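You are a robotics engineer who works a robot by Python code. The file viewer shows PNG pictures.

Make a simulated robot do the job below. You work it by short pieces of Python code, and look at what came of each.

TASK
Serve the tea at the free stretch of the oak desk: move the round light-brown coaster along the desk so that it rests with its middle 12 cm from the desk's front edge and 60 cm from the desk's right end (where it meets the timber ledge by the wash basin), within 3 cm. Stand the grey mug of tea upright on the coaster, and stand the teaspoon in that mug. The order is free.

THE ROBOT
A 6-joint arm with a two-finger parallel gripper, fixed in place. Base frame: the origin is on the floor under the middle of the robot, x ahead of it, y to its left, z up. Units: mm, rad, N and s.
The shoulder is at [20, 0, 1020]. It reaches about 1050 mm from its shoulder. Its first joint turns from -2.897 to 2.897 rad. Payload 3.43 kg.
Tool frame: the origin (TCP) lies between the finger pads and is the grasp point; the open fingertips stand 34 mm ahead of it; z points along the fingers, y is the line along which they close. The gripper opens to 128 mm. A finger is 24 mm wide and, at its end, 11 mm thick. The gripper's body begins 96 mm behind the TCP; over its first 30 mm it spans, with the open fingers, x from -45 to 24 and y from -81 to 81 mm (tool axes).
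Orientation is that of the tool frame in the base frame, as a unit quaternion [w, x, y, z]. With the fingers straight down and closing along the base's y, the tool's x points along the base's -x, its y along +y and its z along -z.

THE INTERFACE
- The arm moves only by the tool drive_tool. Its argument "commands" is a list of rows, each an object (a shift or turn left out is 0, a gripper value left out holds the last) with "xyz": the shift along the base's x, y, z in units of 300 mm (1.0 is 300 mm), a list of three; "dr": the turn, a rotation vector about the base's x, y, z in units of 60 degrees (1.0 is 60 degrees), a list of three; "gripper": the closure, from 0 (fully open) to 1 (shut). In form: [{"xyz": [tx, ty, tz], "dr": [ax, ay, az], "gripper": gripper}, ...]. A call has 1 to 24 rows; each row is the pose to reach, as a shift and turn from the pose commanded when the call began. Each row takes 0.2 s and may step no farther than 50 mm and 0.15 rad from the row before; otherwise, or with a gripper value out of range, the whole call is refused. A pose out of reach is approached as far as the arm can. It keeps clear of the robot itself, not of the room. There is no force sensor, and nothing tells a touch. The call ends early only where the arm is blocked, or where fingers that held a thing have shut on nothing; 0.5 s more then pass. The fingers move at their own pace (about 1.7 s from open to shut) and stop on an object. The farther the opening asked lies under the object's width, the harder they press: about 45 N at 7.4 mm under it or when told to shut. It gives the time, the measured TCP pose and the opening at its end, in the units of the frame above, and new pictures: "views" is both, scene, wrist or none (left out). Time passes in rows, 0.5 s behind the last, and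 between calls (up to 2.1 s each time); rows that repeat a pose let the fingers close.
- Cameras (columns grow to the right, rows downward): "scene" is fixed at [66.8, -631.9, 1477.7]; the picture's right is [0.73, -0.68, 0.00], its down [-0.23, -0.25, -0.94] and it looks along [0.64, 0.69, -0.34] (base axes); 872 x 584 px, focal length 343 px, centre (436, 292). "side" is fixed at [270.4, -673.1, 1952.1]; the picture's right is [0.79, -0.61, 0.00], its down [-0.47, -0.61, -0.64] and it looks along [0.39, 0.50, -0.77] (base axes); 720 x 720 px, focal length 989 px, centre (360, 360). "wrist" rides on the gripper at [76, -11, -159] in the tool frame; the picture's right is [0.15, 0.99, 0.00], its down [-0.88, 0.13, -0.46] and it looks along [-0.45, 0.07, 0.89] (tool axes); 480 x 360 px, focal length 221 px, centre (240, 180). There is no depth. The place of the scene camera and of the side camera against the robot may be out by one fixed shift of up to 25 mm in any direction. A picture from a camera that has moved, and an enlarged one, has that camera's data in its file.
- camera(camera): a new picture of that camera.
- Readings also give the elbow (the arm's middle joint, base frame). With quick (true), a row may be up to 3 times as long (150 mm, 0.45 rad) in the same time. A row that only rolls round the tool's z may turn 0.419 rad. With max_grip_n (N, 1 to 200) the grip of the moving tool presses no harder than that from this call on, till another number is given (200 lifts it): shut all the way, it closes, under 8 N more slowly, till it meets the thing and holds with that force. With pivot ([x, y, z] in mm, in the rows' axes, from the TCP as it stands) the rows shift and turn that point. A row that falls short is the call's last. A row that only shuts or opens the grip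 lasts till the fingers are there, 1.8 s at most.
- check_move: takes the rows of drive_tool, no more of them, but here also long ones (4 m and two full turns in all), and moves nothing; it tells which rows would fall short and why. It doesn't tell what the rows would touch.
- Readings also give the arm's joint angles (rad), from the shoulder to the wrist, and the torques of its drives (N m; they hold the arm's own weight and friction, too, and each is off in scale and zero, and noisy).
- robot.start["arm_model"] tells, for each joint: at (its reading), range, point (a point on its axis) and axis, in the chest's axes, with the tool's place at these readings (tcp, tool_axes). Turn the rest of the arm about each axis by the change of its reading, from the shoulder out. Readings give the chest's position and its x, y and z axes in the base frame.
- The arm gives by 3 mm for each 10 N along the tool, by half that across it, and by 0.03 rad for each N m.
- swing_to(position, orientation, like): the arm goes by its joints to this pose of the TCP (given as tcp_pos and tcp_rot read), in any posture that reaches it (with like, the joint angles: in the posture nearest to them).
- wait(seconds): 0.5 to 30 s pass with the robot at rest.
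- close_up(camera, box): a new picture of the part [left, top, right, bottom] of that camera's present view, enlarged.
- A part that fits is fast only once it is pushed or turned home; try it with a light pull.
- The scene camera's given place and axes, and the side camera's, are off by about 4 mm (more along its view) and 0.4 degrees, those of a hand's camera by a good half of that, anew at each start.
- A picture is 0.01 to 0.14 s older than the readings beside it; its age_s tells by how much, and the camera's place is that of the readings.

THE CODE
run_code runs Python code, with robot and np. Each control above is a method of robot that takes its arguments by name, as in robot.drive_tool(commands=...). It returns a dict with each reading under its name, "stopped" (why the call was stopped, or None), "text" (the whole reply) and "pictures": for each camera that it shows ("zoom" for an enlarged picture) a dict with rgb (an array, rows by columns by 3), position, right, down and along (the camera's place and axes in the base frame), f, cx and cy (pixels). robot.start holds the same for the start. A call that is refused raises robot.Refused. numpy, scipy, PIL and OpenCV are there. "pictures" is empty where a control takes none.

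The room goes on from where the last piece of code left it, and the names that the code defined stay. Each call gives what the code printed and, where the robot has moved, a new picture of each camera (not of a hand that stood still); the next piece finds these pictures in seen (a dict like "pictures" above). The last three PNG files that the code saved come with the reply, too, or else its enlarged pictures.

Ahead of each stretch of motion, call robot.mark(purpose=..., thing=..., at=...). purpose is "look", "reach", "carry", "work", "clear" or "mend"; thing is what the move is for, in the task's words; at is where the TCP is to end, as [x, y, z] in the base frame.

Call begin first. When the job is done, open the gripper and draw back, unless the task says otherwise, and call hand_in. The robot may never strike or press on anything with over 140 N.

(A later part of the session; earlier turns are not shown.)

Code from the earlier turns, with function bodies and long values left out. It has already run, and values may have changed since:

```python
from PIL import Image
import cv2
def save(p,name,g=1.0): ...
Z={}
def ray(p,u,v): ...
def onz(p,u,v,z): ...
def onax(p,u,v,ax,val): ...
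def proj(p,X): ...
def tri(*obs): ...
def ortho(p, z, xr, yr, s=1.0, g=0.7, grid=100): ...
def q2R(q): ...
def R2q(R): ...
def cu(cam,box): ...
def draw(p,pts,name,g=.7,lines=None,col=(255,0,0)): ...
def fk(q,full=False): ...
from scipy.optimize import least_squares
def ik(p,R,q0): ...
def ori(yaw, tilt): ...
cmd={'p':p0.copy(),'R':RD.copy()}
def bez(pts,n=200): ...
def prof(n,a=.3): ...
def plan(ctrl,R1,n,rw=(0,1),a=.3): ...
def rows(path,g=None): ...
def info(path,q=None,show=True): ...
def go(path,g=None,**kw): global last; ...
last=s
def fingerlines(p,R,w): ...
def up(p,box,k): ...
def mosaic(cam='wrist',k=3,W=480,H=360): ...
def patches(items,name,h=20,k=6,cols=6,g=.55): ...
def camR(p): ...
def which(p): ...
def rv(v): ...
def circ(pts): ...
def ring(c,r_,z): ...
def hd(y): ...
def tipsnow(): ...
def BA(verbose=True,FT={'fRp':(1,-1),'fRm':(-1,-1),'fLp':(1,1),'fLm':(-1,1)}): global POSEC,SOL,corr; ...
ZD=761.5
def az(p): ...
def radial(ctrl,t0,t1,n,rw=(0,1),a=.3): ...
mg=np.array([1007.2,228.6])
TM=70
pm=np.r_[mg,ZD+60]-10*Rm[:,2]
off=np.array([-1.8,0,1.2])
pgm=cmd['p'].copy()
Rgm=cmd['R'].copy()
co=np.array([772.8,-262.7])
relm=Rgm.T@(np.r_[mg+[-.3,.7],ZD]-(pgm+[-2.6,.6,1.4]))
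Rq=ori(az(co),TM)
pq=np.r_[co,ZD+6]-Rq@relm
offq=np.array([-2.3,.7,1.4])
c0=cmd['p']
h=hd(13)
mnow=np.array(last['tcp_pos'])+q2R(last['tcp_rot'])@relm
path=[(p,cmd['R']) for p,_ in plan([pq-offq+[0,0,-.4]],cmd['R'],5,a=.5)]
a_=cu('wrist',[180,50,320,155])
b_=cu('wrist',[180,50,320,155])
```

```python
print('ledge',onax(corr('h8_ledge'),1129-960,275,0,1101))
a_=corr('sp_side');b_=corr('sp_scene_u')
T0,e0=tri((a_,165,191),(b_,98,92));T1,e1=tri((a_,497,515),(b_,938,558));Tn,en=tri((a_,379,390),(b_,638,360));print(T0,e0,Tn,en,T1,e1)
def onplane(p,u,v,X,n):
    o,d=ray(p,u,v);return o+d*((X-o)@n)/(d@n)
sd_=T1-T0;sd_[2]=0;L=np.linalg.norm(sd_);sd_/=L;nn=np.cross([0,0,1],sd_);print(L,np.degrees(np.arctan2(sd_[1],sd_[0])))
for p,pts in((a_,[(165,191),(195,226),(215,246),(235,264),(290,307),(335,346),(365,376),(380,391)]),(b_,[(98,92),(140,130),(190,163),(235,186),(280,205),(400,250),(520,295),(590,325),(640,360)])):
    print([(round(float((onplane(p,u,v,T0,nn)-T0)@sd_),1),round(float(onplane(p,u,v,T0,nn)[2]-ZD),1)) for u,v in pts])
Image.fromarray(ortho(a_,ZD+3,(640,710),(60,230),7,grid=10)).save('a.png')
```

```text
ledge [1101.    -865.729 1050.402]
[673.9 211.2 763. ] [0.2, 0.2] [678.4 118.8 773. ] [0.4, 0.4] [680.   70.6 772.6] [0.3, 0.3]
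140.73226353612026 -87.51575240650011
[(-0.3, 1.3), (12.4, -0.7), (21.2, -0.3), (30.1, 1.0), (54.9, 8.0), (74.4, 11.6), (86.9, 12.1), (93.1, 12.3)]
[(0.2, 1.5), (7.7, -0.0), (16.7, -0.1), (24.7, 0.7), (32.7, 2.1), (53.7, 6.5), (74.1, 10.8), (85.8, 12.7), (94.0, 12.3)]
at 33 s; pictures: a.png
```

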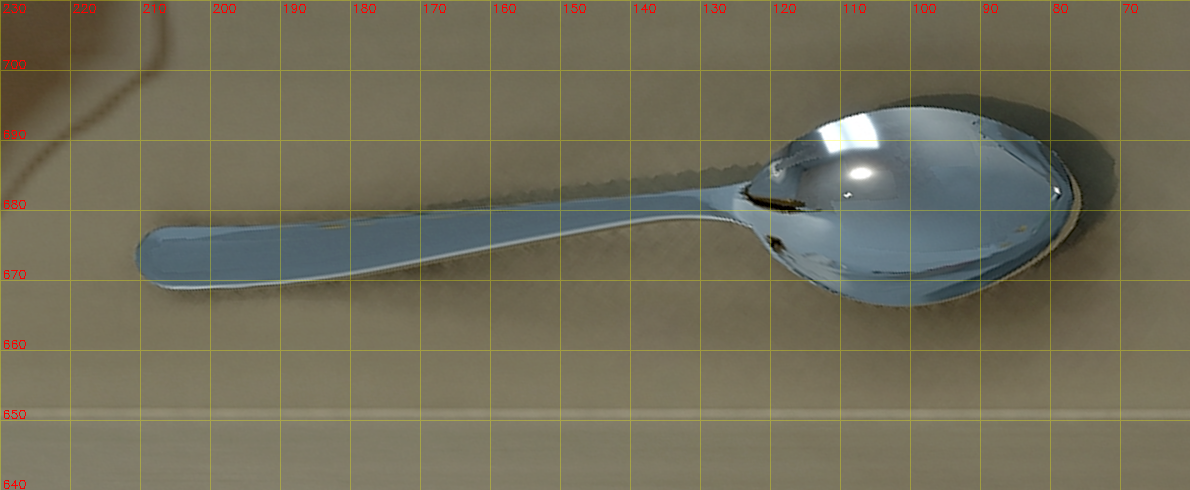

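```python
def wristpath(ctrl,R1,qg,n,rw=(0,1),a=.3,w5=None):
    path=plan(ctrl,cmd['R'],n,a=a)
    qa,_=ik(cmd['p']+off,cmd['R'],np.array(last['joint angles']));qb,e=ik(path[-1][0]+off,R1,qg)
    t=np.arange(1,n+1)/n
    with np.errstate(invalid='ignore'): pr=np.r_[0,prof(200,.3)]
    sm=lambda w:np.interp(np.clip((t-w[0])/(w[1]-w[0]),0,1),np.linspace(0,1,201),pr)
    u=sm(rw);u5=sm(w5 or rw);out=[];q=qa.copy()
    for (p,_),ui,u5i in zip(path,u,u5):
        q[5:]=qa[5:]+(qb[5:]-qa[5:])*ui;q[4]=qa[4]+(qb[4]-qa[4])*u5i
        def f(x):
            qq=q.copy();qq[[0,1,3]]=x;return fk(qq)[0]-p-off
        q[[0,1,3]]=least_squares(f,q[[0,1,3]]).x;out.append((p,fk(q)[1]))
    out[-1]=(out[-1][0],R1);return out
off=np.array([-1.9,0,1.3])
AL=22;Rs=ori(-87.5,AL)
cs_=np.r_[(T0+36*sd_)[:2],ZD+.5];ps=cs_-Rs@[11.8,0,34];print(ps)
qs,e=ik(ps,Rs,np.array([-.4,.7,0,1.3,0,1.1,1.8]));print(qs,e)
for hh in(-120,-130,-140,-150):
    R=ori(hh,-52);print(hh,ik(np.r_[co,885],R,qs))
hs=ps+[0,8,45]
c0=cmd['p'];h=hd(-19)
path=wristpath([c0-35*h+[0,0,45],c0-70*h+[0,0,115],[680,-60,960],hs-off+[0,-15,85],hs-off],Rs,qs,24,rw=(.12,.97),w5=(.45,.97),a=.28)
info(path)
print([round(np.degrees(np.arccos(-R[2,2]))) for p,R in path])
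print(robot.check_move(commands=rows(path))['text'])
def handpts(w):
    return np.array([[x,sg*(w/2+t),z] for x in(-12,12) for sg in(-1,1) for t in(0,11) for z in np.linspace(-96,34,14)]+[[24,y,-96] for y in np.linspace(-60,60,7)]+[[100,-11,-176],[88,-11,-152]])
for p,R in path[:10]:
    X=p+off+handpts(108)@R.T
    d=np.hypot(np.maximum(np.linalg.norm(X[:,:2]-co,axis=1)-40,0),np.maximum(X[:,2]-863,0))
    hp=co+60*hd(-19+164)[:2];d2=np.hypot(np.maximum(np.linalg.norm(X[:,:2]-hp,axis=1)-19,0),np.maximum(X[:,2]-858,0))
    print(round(d.min()),round(d2.min()),end=' | ')
```

```text
[675.382 177.028 797.945]
[-0.395  0.953  0.     1.199 -0.394  1.157  2.113] 2.2047719577325488e-13
-120 (array([0.585, 1.226, 0.   , 0.637, 0.916, 1.44 , 1.302]), np.float64(3.897581685233014e-13))
-130 (array([0.584, 1.076, 0.   , 0.934, 0.985, 1.221, 1.278]), np.float64(3.22811123164402e-13))
-140 (array([0.575, 0.971, 0.   , 1.14 , 1.073, 1.03 , 1.274]), np.float64(1.5251073511150878e-13))
-150 (array([0.556, 0.888, 0.   , 1.302, 1.181, 0.85 , 1.272]), np.float64(7.033333490321776e-12))
[ 765. -260.  830.] step 1.5 rot 0.000 [ 0.33  0.86  1.79  0.   -0.73 -0.  ] 0.0
[ 761. -259.  836.] step 6.6 rot 0.000 [ 0.33  0.84  1.81  0.   -0.73 -0.  ] 0.0
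[ 754. -256.  846.] step 13.2 rot 0.000 [ 0.33  0.81  1.84  0.   -0.73 -0.  ] 0.0
[ 743. -252.  862.] step 19.9 rot 0.010 [ 0.33  0.76  1.89  0.   -0.72  0.01] 0.0
[ 730. -245.  884.] step 25.8 rot 0.039 [ 0.33  0.68  1.94  0.   -0.68  0.04] 0.0
[ 717. -233.  908.] step 29.8 rot 0.073 [ 0.32  0.6   1.99  0.   -0.62  0.11] 0.0
[ 705. -212.  928.] step 31.5 rot 0.105 [ 0.3   0.52  2.03  0.   -0.53  0.21] 0.0
[ 697. -184.  941.] step 31.8 rot 0.131 [ 0.26  0.45  2.04  0.   -0.41  0.34] 0.0
[ 692. -154.  947.] step 31.9 rot 0.144 [ 0.22  0.4   2.04  0.   -0.28  0.47] 0.0
[ 689. -122.  950.] step 31.9 rot 0.145 [ 0.18  0.37  2.03  0.   -0.15  0.61] 0.0
[686. -90. 951.] step 31.9 rot 0.143 [ 0.13  0.36  1.99  0.02 -0.02  0.74] 0.0
[684. -58. 950.] step 31.9 rot 0.135 [ 0.09  0.36  1.95 -0.01  0.11  0.9 ] 0.0
[682. -27. 949.] step 31.9 rot 0.121 [ 0.04  0.37  1.9  -0.03  0.24  1.04] 0.0
[681.   5. 946.] step 31.9 rot 0.109 [-0.02  0.39  1.84 -0.06  0.37  1.17] 0.0
[680.  37. 942.] step 31.9 rot 0.103 [-0.08  0.42  1.76 -0.11  0.5   1.31] 0.0
[679.  68. 936.] step 31.9 rot 0.103 [-0.14  0.47  1.68 -0.15  0.64  1.45] 0.0
[679.  99. 927.] step 31.9 rot 0.106 [-0.2   0.53  1.59 -0.19  0.77  1.59] 0.0
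[678. 128. 914.] step 31.7 rot 0.111 [-0.26  0.61  1.49 -0.23  0.9   1.73] 0.0
[678. 152. 898.] step 29.8 rot 0.109 [-0.31  0.69  1.38 -0.27  1.02  1.86] 0.0
[677. 170. 879.] step 25.6 rot 0.098 [-0.36  0.78  1.29 -0.31  1.11  1.96] 0.0
[677. 179. 862.] step 19.7 rot 0.077 [-0.38  0.85  1.22 -0.35  1.18  2.03] 0.0
[677. 183. 849.] step 13.0 rot 0.047 [-0.4   0.89  1.18 -0.37  1.22  2.08] 0.0
[677. 185. 843.] step 6.4 rot 0.016 [-0.4   0.91  1.16 -0.38  1.23  2.09] 0.0
[677. 185. 842.] step 1.4 rot 0.001 [-0.4   0.91  1.16 -0.38  1.23  2.09] 0.0
[70, 70, 70, 70, 69, 67, 64, 61, 56, 51, 46, 41, 36, 31, 26, 21, 17, 14, 14, 16, 19, 21, 22, 22]
every row is in reach
13 18 | 14 18 | 14 18 | 14 19 | 16 28 | 25 47 | 40 42 | 54 41 | 72 46 | 91 65 |
at 33 s; pictures: scene, wrist, side
```

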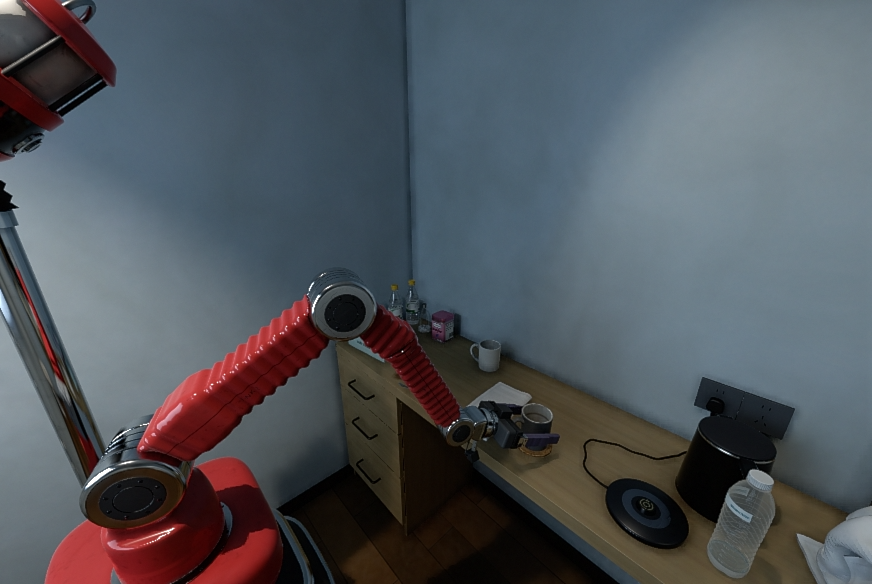

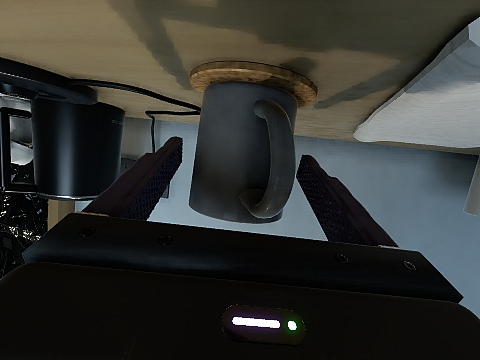

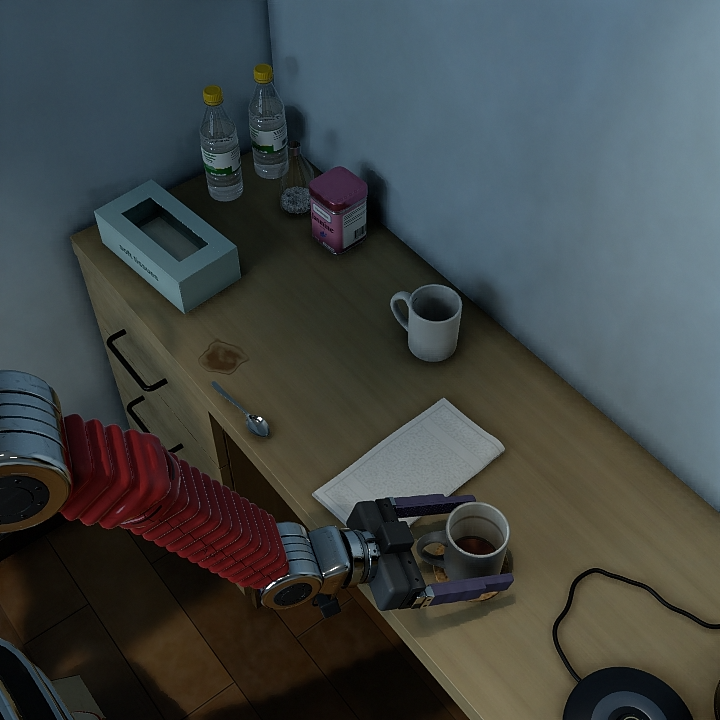

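```python
robot.mark(purpose='reach',thing='teaspoon',at=ps.tolist())
go(path,g=[None]*8+[1-30/128]*16)
p9,R9=tipsnow()
Z['h9_side']=cu('side',[170,325,290,445]);Z['h9_scene']=cu('scene',[340,320,485,417]);Z['h9_w']=mosaic()
Z['m9_side']=cu('side',[400,470,550,620]);Z['m9_scene']=cu('scene',[460,375,605,472])
draw(corr('h9_side'),[],'a.png',.55,fingerlines(p9,R9,last['width']))
Z['h9_scene_u']=up(Z['h9_scene'],(280,270,580,490),3);save(Z['h9_scene_u'],'b.png',.55)
draw(corr('h9_w'),[T0,Tn,T1],'c.png',.55)
```

```text
t: 38.6
tcp_pos: [675.1, 184.6, 843.6]
tcp_rot: [0.138, 0.68, 0.708, -0.131]
width: 31.2
joint angles: [-0.407, 0.899, 0.0, 1.178, -0.38, 1.227, 2.096]
joint torques: [0.31, -31.01, -1.05, -10.04, -0.39, 0.13, -0.07]
elbow: [330.9, 135.4, 1234.9]
joints allow a turn about the tool's z of: [0.873, -5.061]
chest position: [0.6, -0.4, 1018.2]
chest axes: [[1.0, 0.0, -0.0005], [0.0, 1.0, 0.0], [0.0005, 0.0, 1.0]]
stopped None pos err [-2.182 -0.428  1.955] rot err [ 0.001 -0.002 -0.003]
low corners [659.656 182.397 807.545] [690.83  183.668 807.613]
fk [674.549 186.21  843.808]
at 39 s; pictures: scene, wrist, side, a.png, b.png, c.png
```

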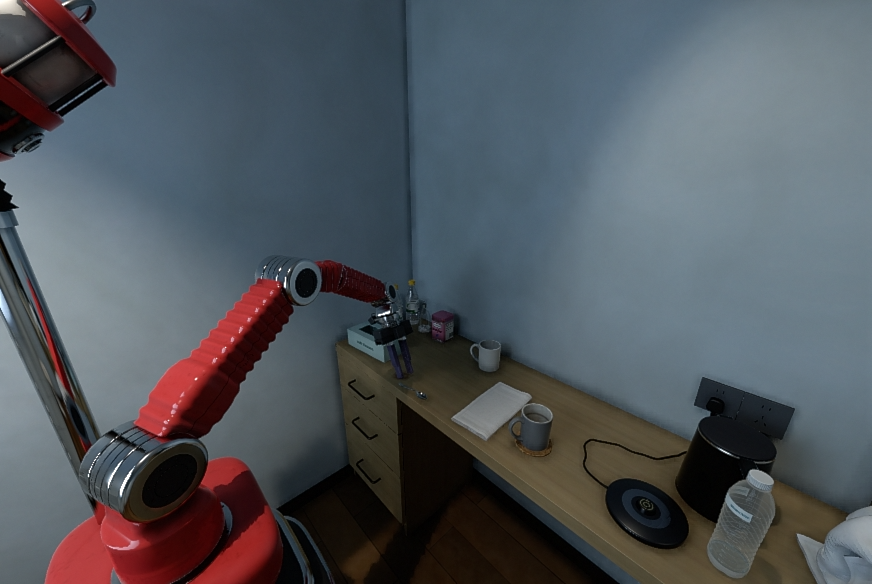

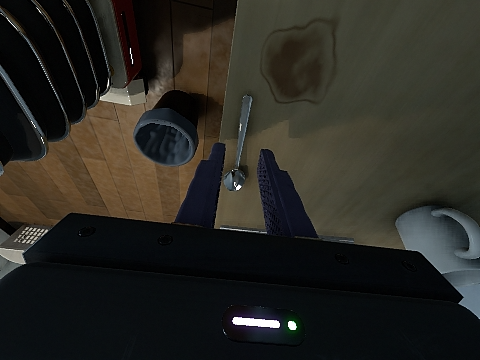

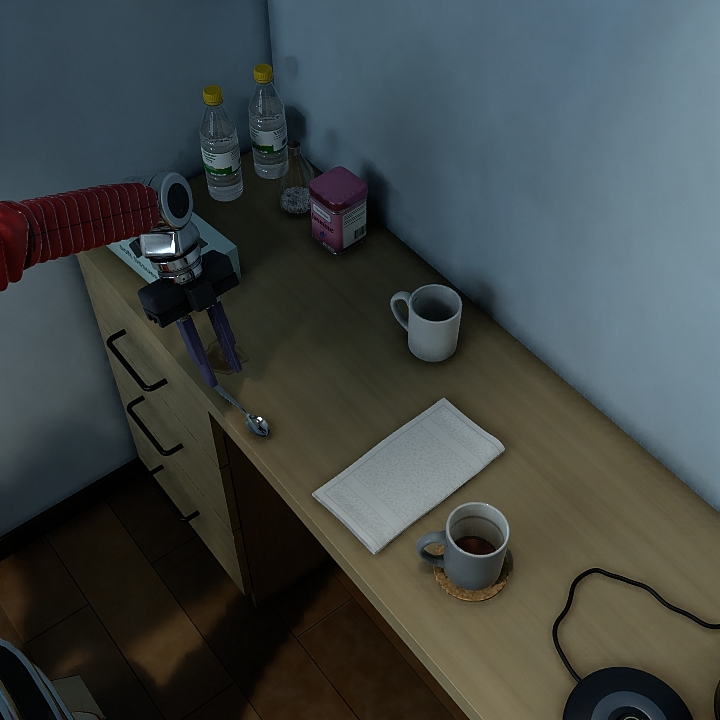

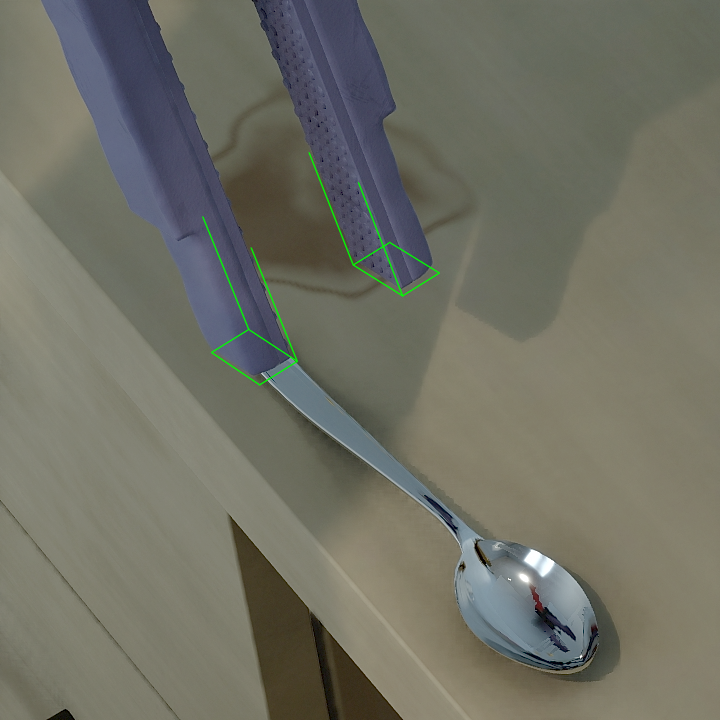

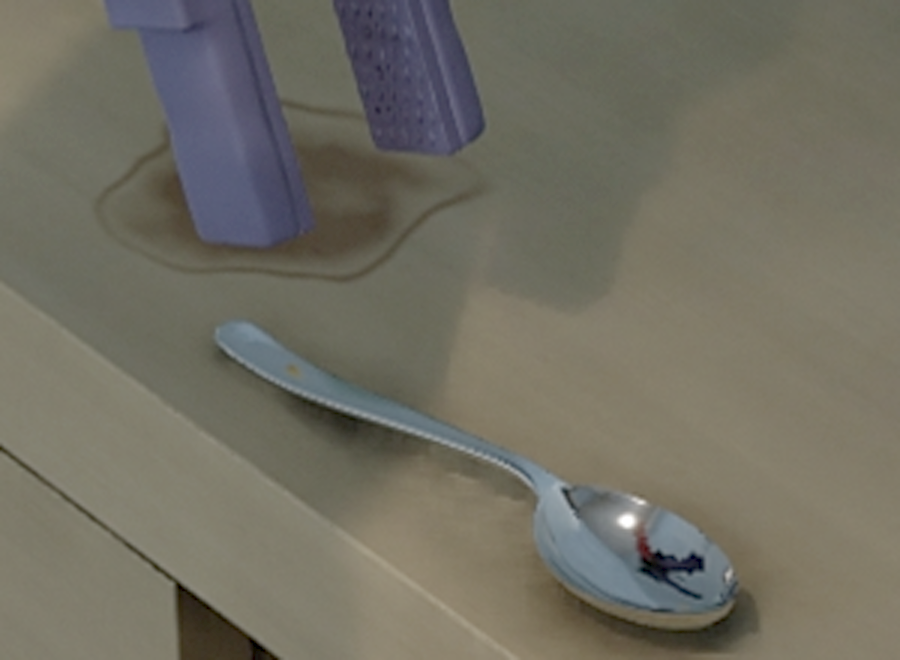

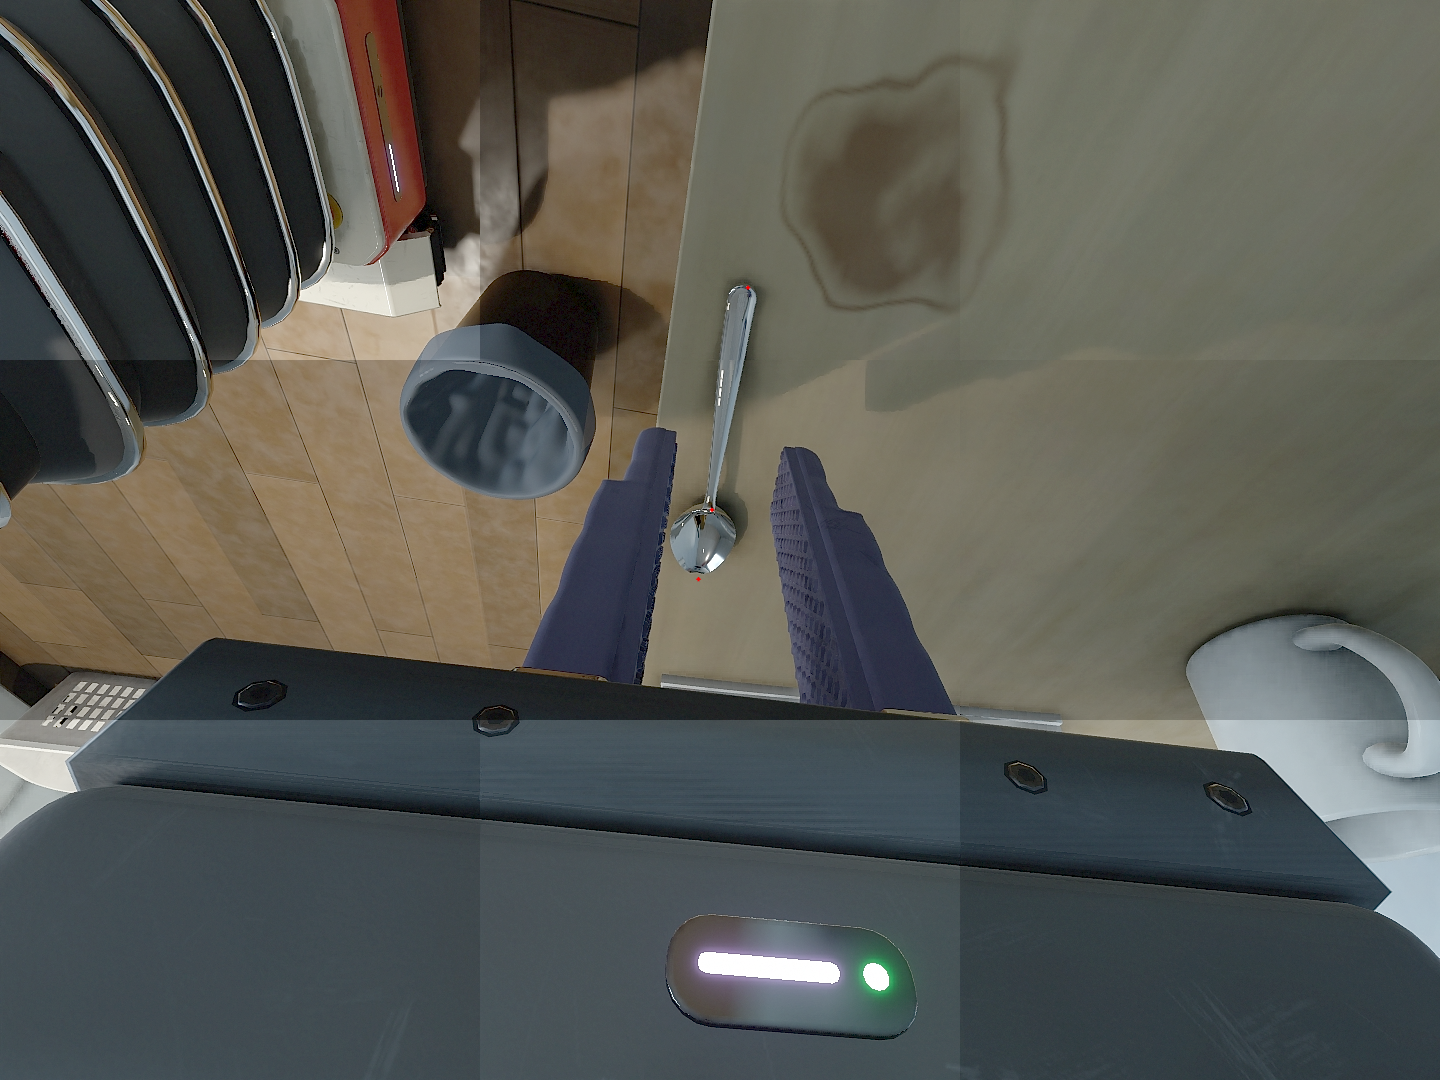

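```python
Z['h9_wz']=cu('wrist',[200,130,280,190]);Z['h9_wz2']=cu('wrist',[210,85,290,145])
nw=[('fLp','h9_side',355,262),('fLp','h9_scene_u',378,148),('fLp','h9_w',785,447),('fLm','h9_side',401,290),('fLm','h9_scene_u',452,155),('fRm','h9_side',293,356),('fRm','h9_scene_u',314,228),('fRp','h9_w',676,431),
('tip','sp_side',163,190),('tip','h9_scene_u',221,324),('tip','h9_w',744,283)]
patches(nw,'a.png')
print(tri(*[(corr(k),u,v) for n,k,u,v in nw if n=='fLp' and k!='h9_w']),p9+R9@[11.8,16.5,34])
print(tri(*[(corr(k),u,v) for n,k,u,v in nw if n=='fLm']),p9+R9@[-11.8,16.5,34])
print(tri(*[(corr(k),u,v) for n,k,u,v in nw if n=='fRm']),p9+R9@[-11.8,-16.5,34])
print(tri(*[(corr(k),u,v) for n,k,u,v in nw if n=='tip']))
# desk height from the stain
def gray(im):
    g=cv2.cvtColor(im,cv2.COLOR_RGB2GRAY).astype(np.float32);g=np.log(g+1);return cv2.GaussianBlur(g,(0,0),2)-cv2.GaussianBlur(g,(0,0),8)
for z in np.arange(759,765,.5):
    A,B,C=[gray(ortho(c,z,(670,750),(200,285),4,grid=0)) for c in(corr('sp_side'),corr('sp_scene'),corr(Z['h9_w'],(p9,R9)))]
    A=gray(ortho(corr('d1'),z,(670,750),(200,285),4,grid=0))
    print(z,np.round([np.corrcoef(A.ravel(),B.ravel())[0,1],np.corrcoef(A.ravel(),C.ravel())[0,1],np.corrcoef(B.ravel(),C.ravel())[0,1]],3))
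save(np.hstack([Z['h9_wz']['rgb'],Z['h9_wz2']['rgb']]),'b.png',.6)
```

```text
(array([691.4, 183.2, 808.6]), [0.1, 0.1]) [691.736 183.52  807.69 ]
(array([692.7, 162.7, 816.4]), [0.4, 0.4]) [692.609 161.646 816.507]
(array([661.6, 164.2, 813.7]), [0.1, 0.1]) [659.637 160.301 816.435]
(array([673.3, 212. , 763. ]), [0.3, 0.4, 0.8])
759.0 [ 0.375 -0.026 -0.002]
759.5 [ 0.502 -0.034 -0.016]
760.0 [ 0.635 -0.042 -0.033]
760.5 [ 0.771 -0.045 -0.047]
761.0 [ 0.886 -0.034 -0.035]
761.5 [ 0.93  -0.001  0.022]
762.0 [0.894 0.056 0.115]
762.5 [0.801 0.129 0.197]
763.0 [0.663 0.195 0.207]
763.5 [0.496 0.227 0.135]
764.0 [0.322 0.211 0.031]
764.5 [ 0.163  0.156 -0.045]
at 39 s; pictures: a.png, b.png
```

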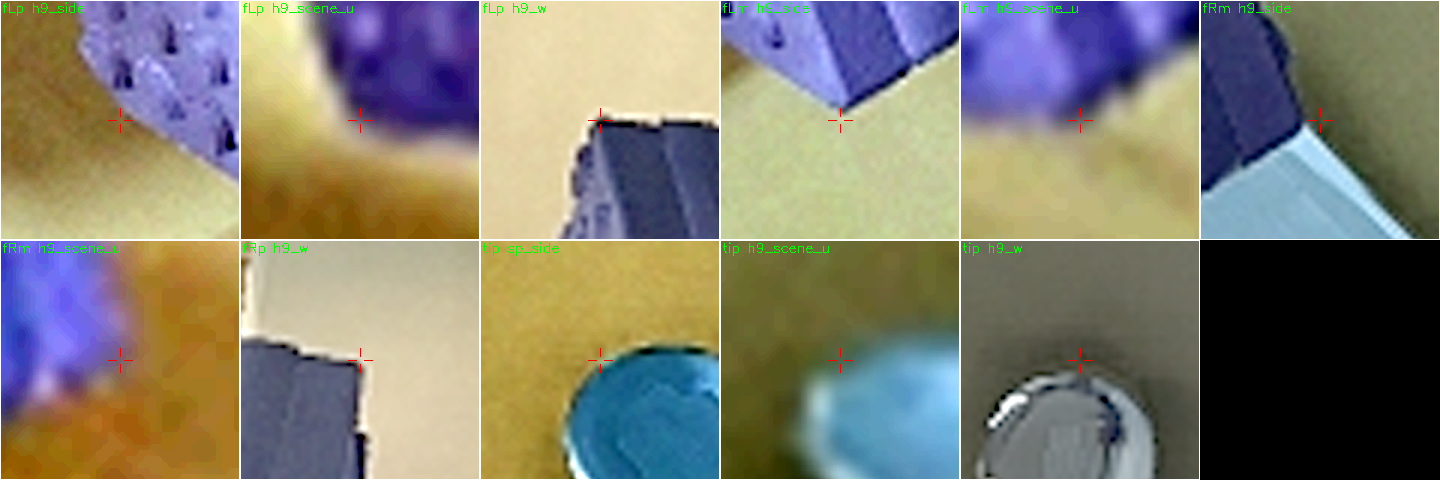

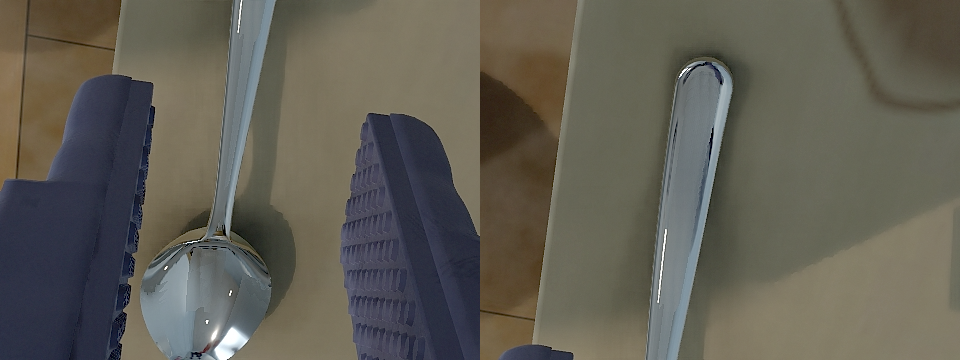

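```python
tgt=cmd['p']+np.array([0,-8.5,-45.8])
path=plan([tgt],Rs,6,a=.5)
robot.mark(purpose='reach',thing='teaspoon',at=ps.tolist())
go(path,g=1-22/128)
p10,R10=tipsnow()
Z['h10_side']=cu('side',[170,325,290,445]);Z['h10_scene']=cu('scene',[340,320,485,417]);Z['h10_w']=cu('wrist',[180,110,313,210])
save(Z['h10_side'],'a.png',.55)
Z['h10_scene_u']=up(Z['h10_scene'],(280,270,580,490),3);save(Z['h10_scene_u'],'b.png',.55);save(up(Z['h10_w'],(0,0,480,360),2),'c.png',.55)
```

```text
t: 40.1
tcp_pos: [676.5, 177.7, 796.8]
tcp_rot: [0.138, 0.68, 0.708, -0.132]
width: 21.7
joint angles: [-0.394, 0.951, 0.0, 1.201, -0.393, 1.155, 2.115]
joint torques: [0.37, -30.28, -1.04, -10.25, -0.29, 0.18, -0.1]
elbow: [340.8, 135.5, 1218.1]
joints allow a turn about the tool's z of: [0.873, -5.061]
chest position: [0.6, -0.4, 1018.2]
chest axes: [[1.0, 0.0, -0.0005], [0.0, 1.0, 0.0], [0.0005, 0.0, 1.0]]
stopped None pos err [-0.782  1.172  0.955] rot err [-0.    -0.001 -0.003]
low corners [665.752 175.642 760.773] [687.434 176.521 760.789]
fk [675.642 176.846 798.699]
at 40 s; pictures: scene, wrist, side, a.png, b.png, c.png
```

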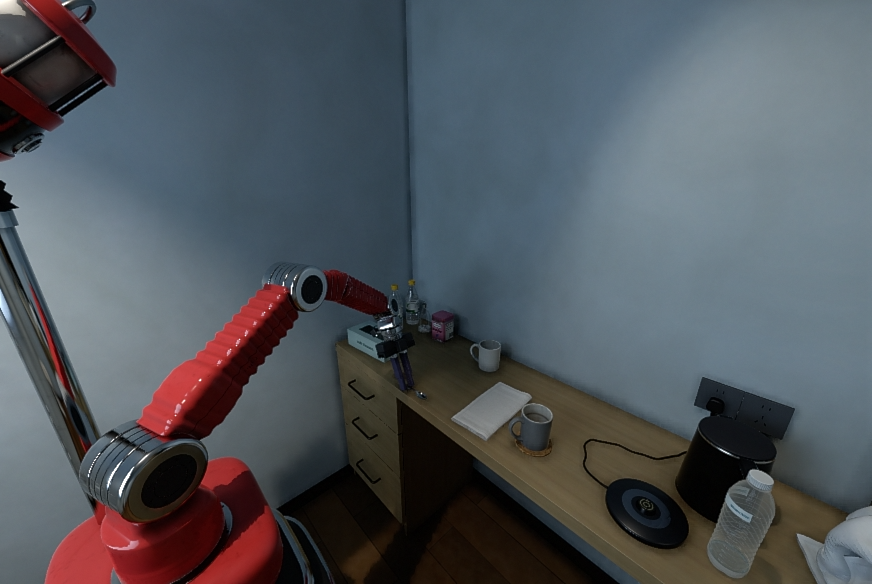

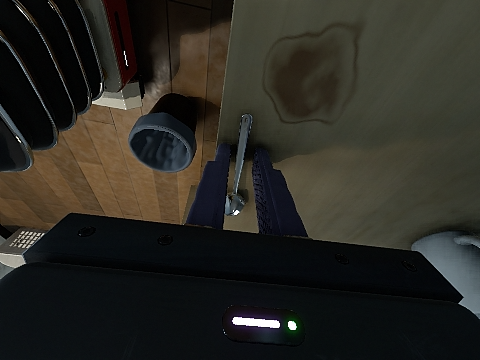

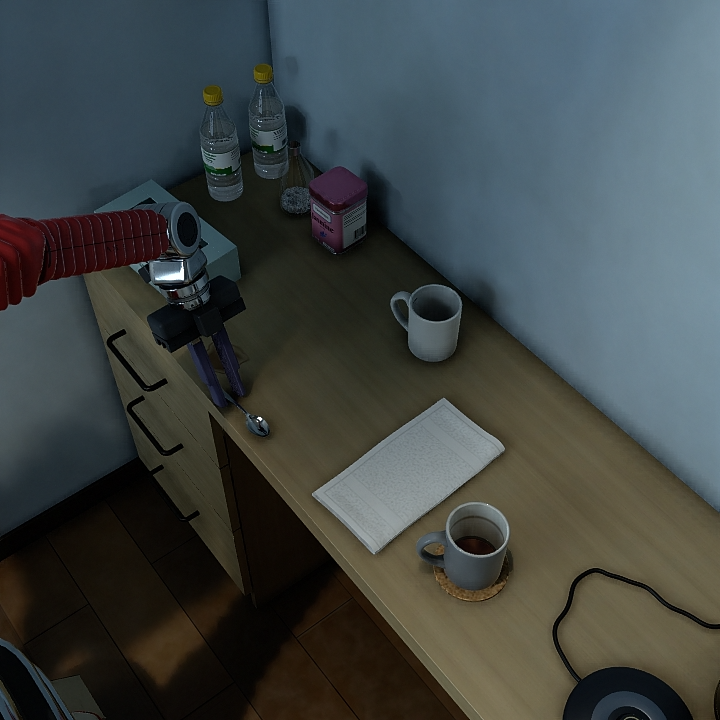

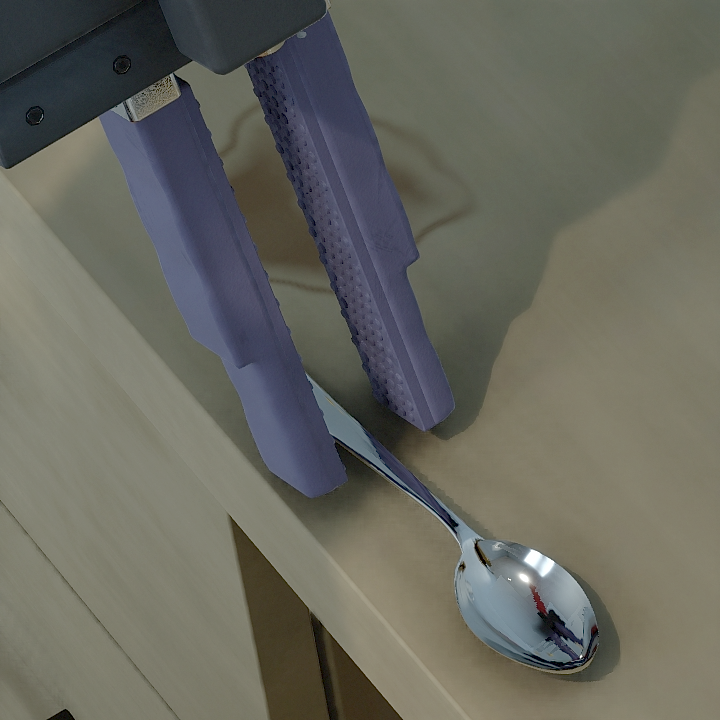

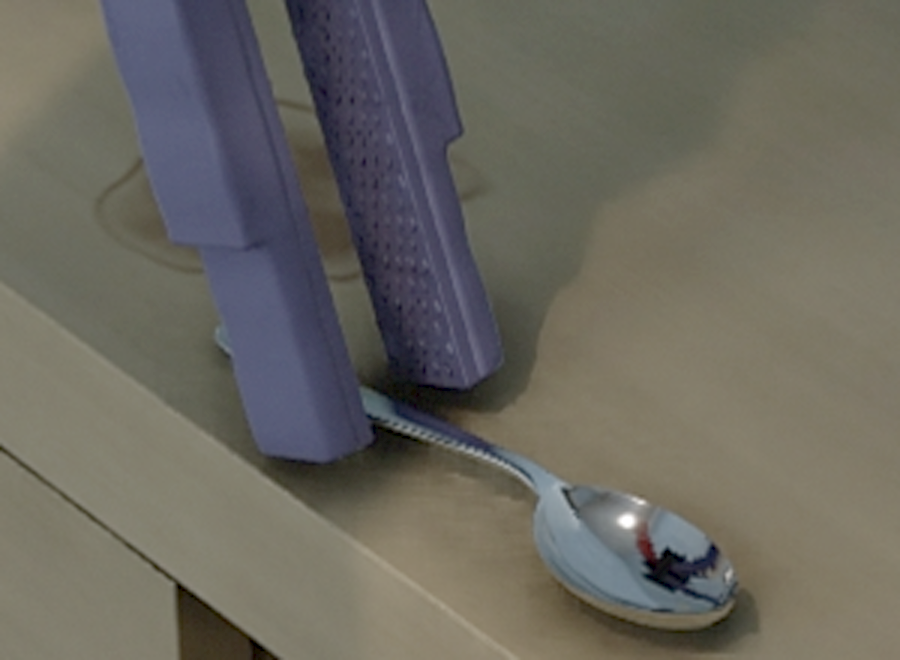

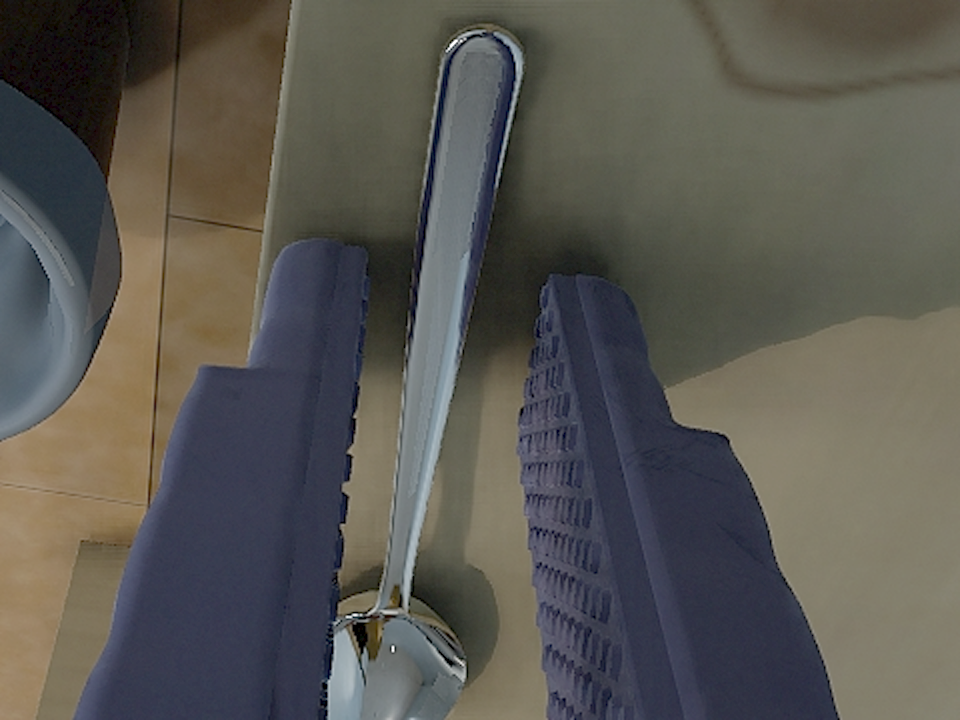

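```python
print(tri((corr('h10_side'),424,431),(corr('h10_scene_u'),467,390)),'low corner is 8.8 below')
robot.mark(purpose='reach',thing='teaspoon',at=ps.tolist())
go([(cmd['p'],cmd['R'])],g=1.0,max_grip_n=25)
Z['h11_w']=cu('wrist',[180,110,313,210]);Z['h11_scene']=cu('scene',[340,320,485,417]);Z['h11_side']=cu('side',[170,325,290,445])
save(up(Z['h11_w'],(0,0,480,360),2),'a.png',.55)
Z['h11_scene_u']=up(Z['h11_scene'],(280,270,580,490),3);save(Z['h11_scene_u'],'b.png',.55)
draw(corr('m9_side'),[],'c1.png',.7,[ring(co,39.4,863),ring(co,50,767)]);draw(corr('m9_scene'),[],'c2.png',.7,[ring(co,39.4,863),ring(co,50,767)])
import os
save(np.hstack([np.array(Image.open('c1.png'))[100:684],np.array(Image.open('c2.png'))]),'c.png');os.remove('c1.png');os.remove('c2.png')
pgs=cmd['p'].copy()
```

```text
(array([689.7, 156.4, 769. ]), [0.4, 0.4]) low corner is 8.8 below
t: 41.5
tcp_pos: [677.0, 177.6, 796.7]
tcp_rot: [0.136, 0.68, 0.708, -0.132]
width: 6.5
joint angles: [-0.394, 0.955, 0.0, 1.194, -0.391, 1.161, 2.112]
joint torques: [0.44, -29.88, -1.09, -10.01, -0.25, 0.11, -0.08]
elbow: [344.3, 133.1, 1220.5]
joints allow a turn about the tool's z of: [0.873, -5.061]
chest position: [0.6, -0.4, 1018.2]
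chest axes: [[1.0, 0.0, -0.0005], [0.0, 1.0, 0.0], [0.0005, 0.0, 1.0]]
stopped None pos err [-0.282  1.072  0.855] rot err [ 0.002  0.002 -0.004]
at 42 s; pictures: scene, wrist, side, a.png, b.png, c.png
```

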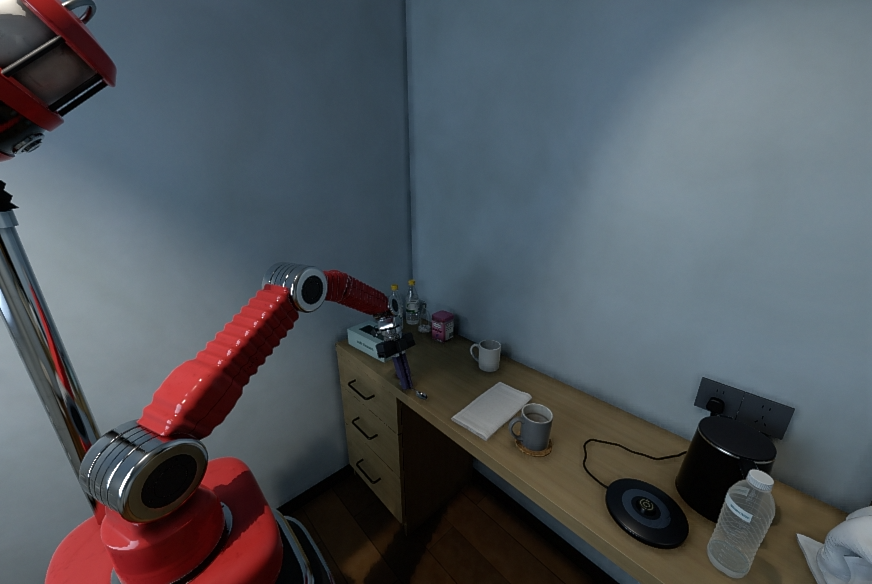

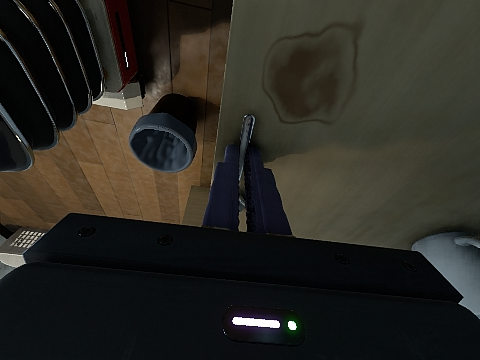

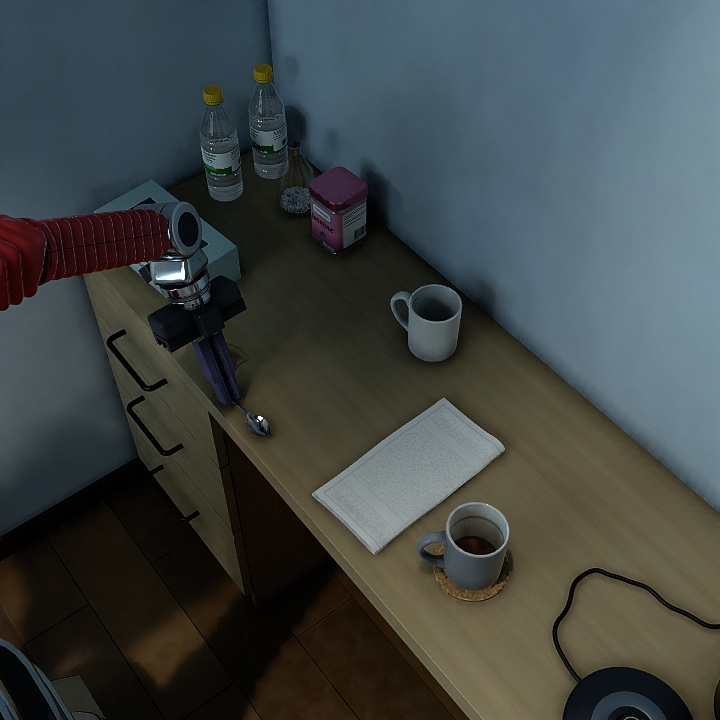

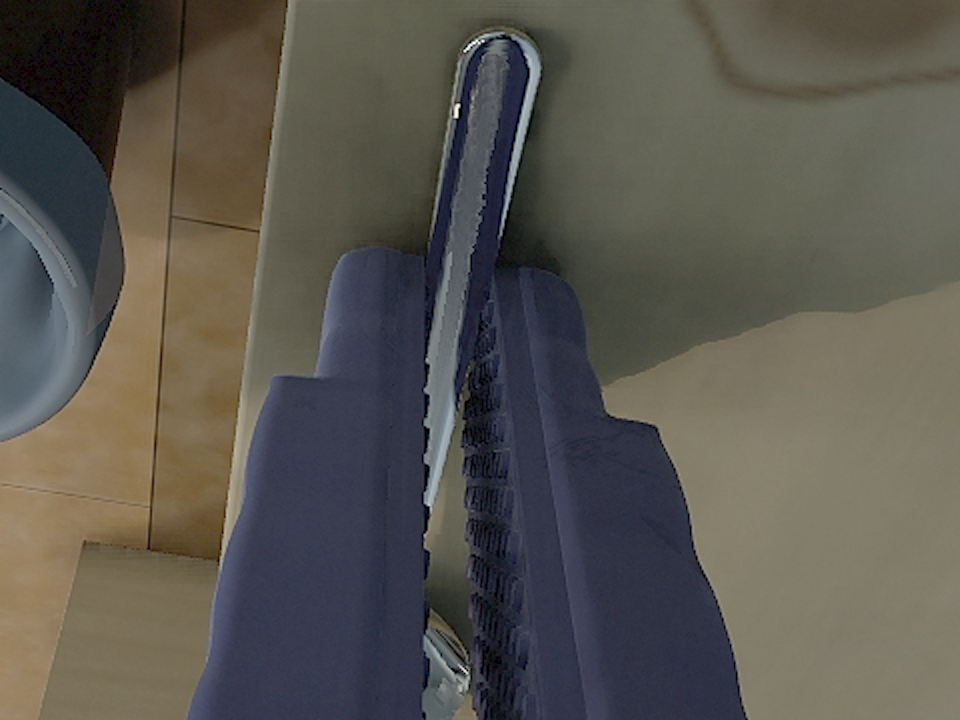

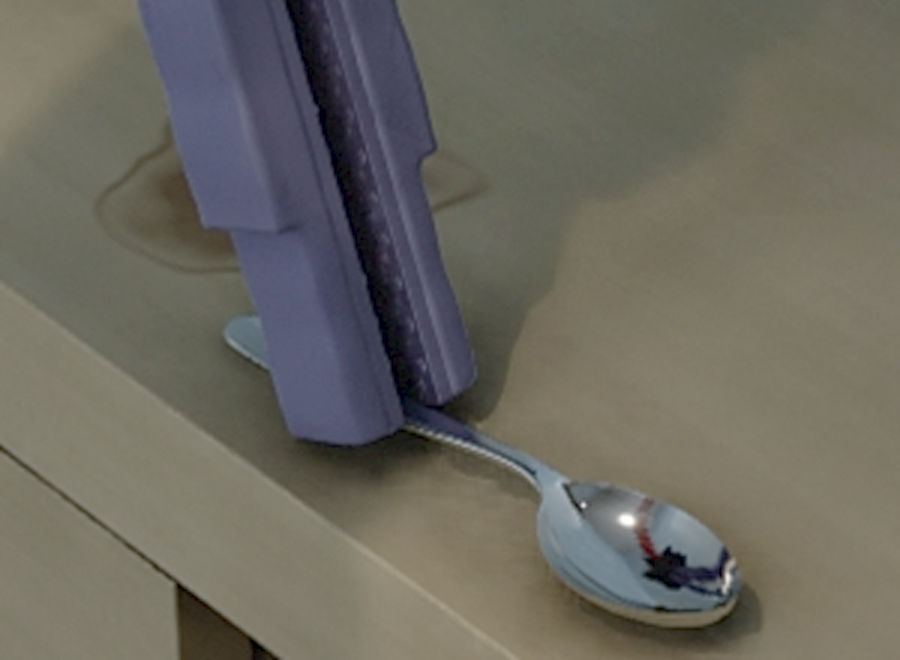

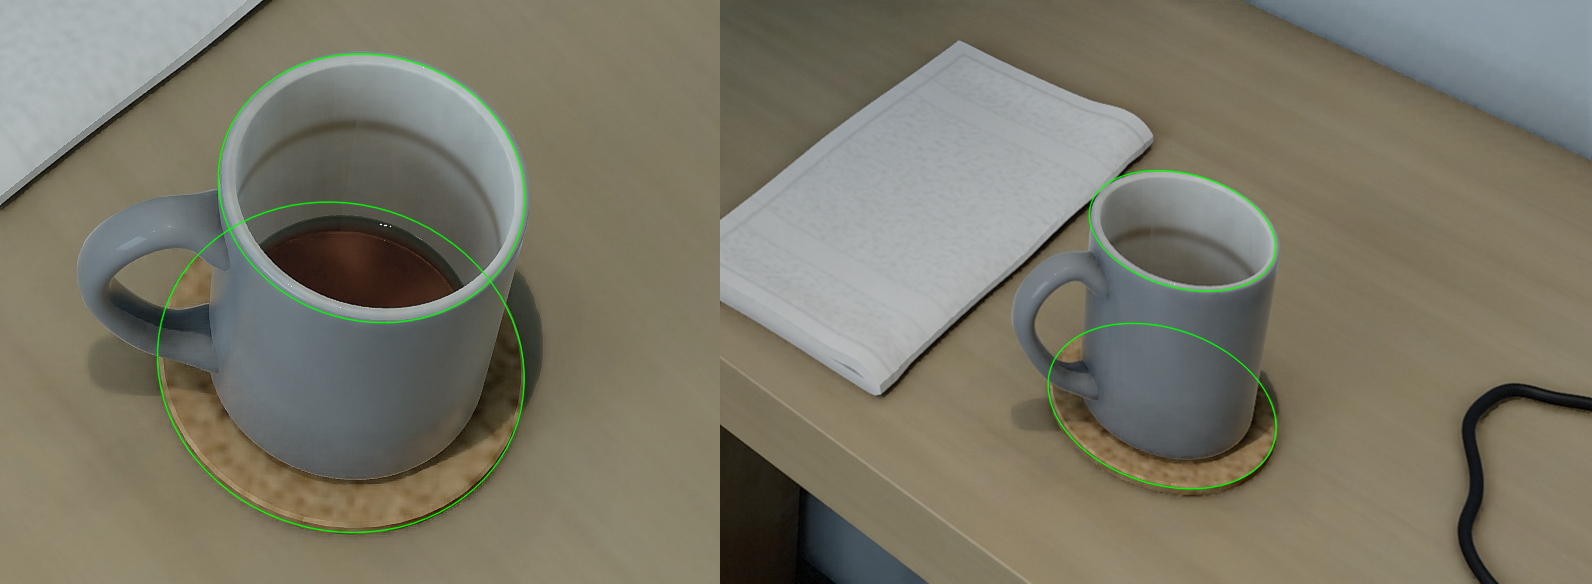

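```python
pa=np.array([676.3,177.3,797.3])
rT1=Rs.T@(np.array([681,71.5,771.5])-pa);rT0=Rs.T@(np.array([674.7,211.8,763.3])-pa);rTn=Rs.T@(np.array([678.9,118.8,773])-pa);print(rT0,rTn,rT1)
HH=-125;Rr=ori(HH,-53);away=-hd(HH)
ax=Rr@(rT1-rT0);print('lean',np.degrees(np.arccos(-ax[2]/np.linalg.norm(ax))))
tip_h=np.r_[co,863+22]-4*away;ph=tip_h-Rr@rT1
tip_f=np.r_[co,767.5+9]-14*away;pf=tip_f-Rr@rT1
c0=cmd['p']
path=plan([c0+[0,0,70],[690,60,990],ph-off+[-10,110,35],ph-off],Rr,22,rw=(.08,.93),a=.33);info(path)
print([(p+off+R@rT1).round().tolist() for p,R in path])
print(ik(pf,Rr,qs))
ck=robot.check_move(commands=rows(path))['text'];print(ck)
if ck.startswith('every'):
    robot.mark(purpose='carry',thing='teaspoon',at=pf.tolist())
    go(path)
    p12,R12=tipsnow();sp=[p12+R12@v for v in(rT0,rTn,rT1)]
    Z['h12_side']=cu('side',[390,420,570,600]);Z['h12_scene']=cu('scene',[445,335,635,462]);Z['h12_w']=cu('wrist',[160,105,333,235])
    draw(corr('h12_side'),sp,'a.png',.7);draw(corr('h12_scene'),sp,'b.png',.7);draw(up(corr(Z['h12_w'],(p12,R12)),(0,0,480,360),2),sp,'c.png',.6)
```

```text
[44.759 -0.094 18.586] [-45.191   0.046  44.467] [-88.528   0.081  63.594]
lean 18.341690132143004
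[677. 177. 797.] step 1.5 rot 0.000 [-0.39  0.96  1.19 -0.39  1.16  2.11] 0.0
[677. 176. 804.] step 6.5 rot 0.000 [-0.39  0.95  1.19 -0.39  1.17  2.11] 0.0
[677. 175. 817.] step 13.2 rot 0.000 [-0.39  0.93  1.19 -0.39  1.18  2.1 ] 0.0
[678. 170. 837.] step 20.2 rot 0.000 [-0.38  0.9   1.19 -0.39  1.21  2.08] 0.0
[680. 159. 861.] step 26.7 rot 0.074 [-0.35  0.84  1.23 -0.33  1.18  2.05] 0.0
[682. 142. 887.] step 31.7 rot 0.097 [-0.3   0.77  1.27 -0.26  1.15  2.01] 0.0
[687. 118. 913.] step 34.7 rot 0.107 [-0.23  0.71  1.3  -0.17  1.11  1.95] 0.0
[692.  91. 935.] step 35.5 rot 0.109 [-0.16  0.66  1.32 -0.07  1.08  1.88] 0.0
[699.  62. 954.] step 35.5 rot 0.109 [-0.08  0.63  1.33  0.04  1.07  1.8 ] 0.0
[706.  32. 970.] step 35.5 rot 0.109 [0.   0.61 1.32 0.15 1.07 1.72] 0.0
[715.   0. 984.] step 35.5 rot 0.109 [0.08 0.61 1.3  0.27 1.08 1.64] 0.0
[724. -32. 995.] step 35.5 rot 0.109 [0.16 0.63 1.27 0.38 1.1  1.57] 0.0
[ 734.  -66. 1003.] step 35.5 rot 0.109 [0.24 0.66 1.22 0.49 1.14 1.51] 0.0
[ 743. -100. 1008.] step 35.5 rot 0.109 [0.32 0.7  1.17 0.6  1.18 1.46] 0.0
[ 751. -134. 1011.] step 35.5 rot 0.109 [0.39 0.75 1.1  0.7  1.23 1.42] 0.0
[ 759. -168. 1010.] step 34.7 rot 0.106 [0.45 0.82 1.03 0.8  1.28 1.4 ] 0.0
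[ 765. -199. 1007.] step 31.6 rot 0.097 [0.51 0.88 0.96 0.88 1.32 1.39] 0.0
[ 769. -225. 1003.] step 26.6 rot 0.082 [0.55 0.94 0.89 0.95 1.36 1.39] 0.0
[ 772. -244.  998.] step 20.1 rot 0.007 [0.57 1.   0.81 0.94 1.4  1.41] 0.0
[ 773. -256.  995.] step 13.1 rot 0.000 [0.58 1.03 0.74 0.94 1.42 1.42] 0.0
[ 774. -263.  993.] step 6.4 rot 0.000 [0.59 1.05 0.71 0.94 1.44 1.43] 0.0
[ 774. -264.  993.] step 1.4 rot 0.000 [0.59 1.06 0.7  0.94 1.44 1.43] 0.0
[[680.0, 71.0, 773.0], [680.0, 70.0, 779.0], [680.0, 69.0, 792.0], [681.0, 64.0, 812.0], [680.0, 55.0, 830.0], [680.0, 41.0, 847.0], [681.0, 22.0, 863.0], [684.0, 1.0, 876.0], [689.0, -22.0, 887.0], [695.0, -45.0, 895.0], [703.0, -69.0, 901.0], [712.0, -92.0, 906.0], [722.0, -116.0, 908.0], [732.0, -140.0, 909.0], [742.0, -164.0, 908.0], [751.0, -188.0, 905.0], [759.0, -209.0, 900.0], [766.0, -227.0, 895.0], [768.0, -246.0, 891.0], [770.0, -259.0, 887.0], [770.0, -265.0, 885.0], [771.0, -266.0, 885.0]]
(array([0.604, 1.144, 0.   , 0.807, 0.962, 1.341, 1.266]), np.float64(1.240956864386867e-13))
every row is in reach
t: 46.2
tcp_pos: [771.6, -263.7, 994.2]
tcp_rot: [-0.205, 0.795, 0.414, 0.394]
width: 6.6
joint angles: [0.592, 1.052, 0.0, 0.707, 0.932, 1.443, 1.431]
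joint torques: [0.16, -33.5, -1.01, -11.14, 1.18, 0.09, -0.07]
elbow: [322.0, -202.2, 1180.5]
joints allow a turn about the tool's z of: [1.571, -4.363]
chest position: [0.6, -0.5, 1018.2]
chest axes: [[1.0, 0.0, -0.0005], [0.0, 1.0, 0.0], [0.0005, 0.0, 1.0]]
stopped None pos err [-2.167  0.191  1.527] rot err [-0.004  0.003  0.   ]
low corners [ 788.581 -233.692  983.152] [ 793.988 -237.477  983.153]
fk [ 771.697 -265.07   995.052]
at 46 s; pictures: scene, wrist, side, a.png, b.png, c.png
```

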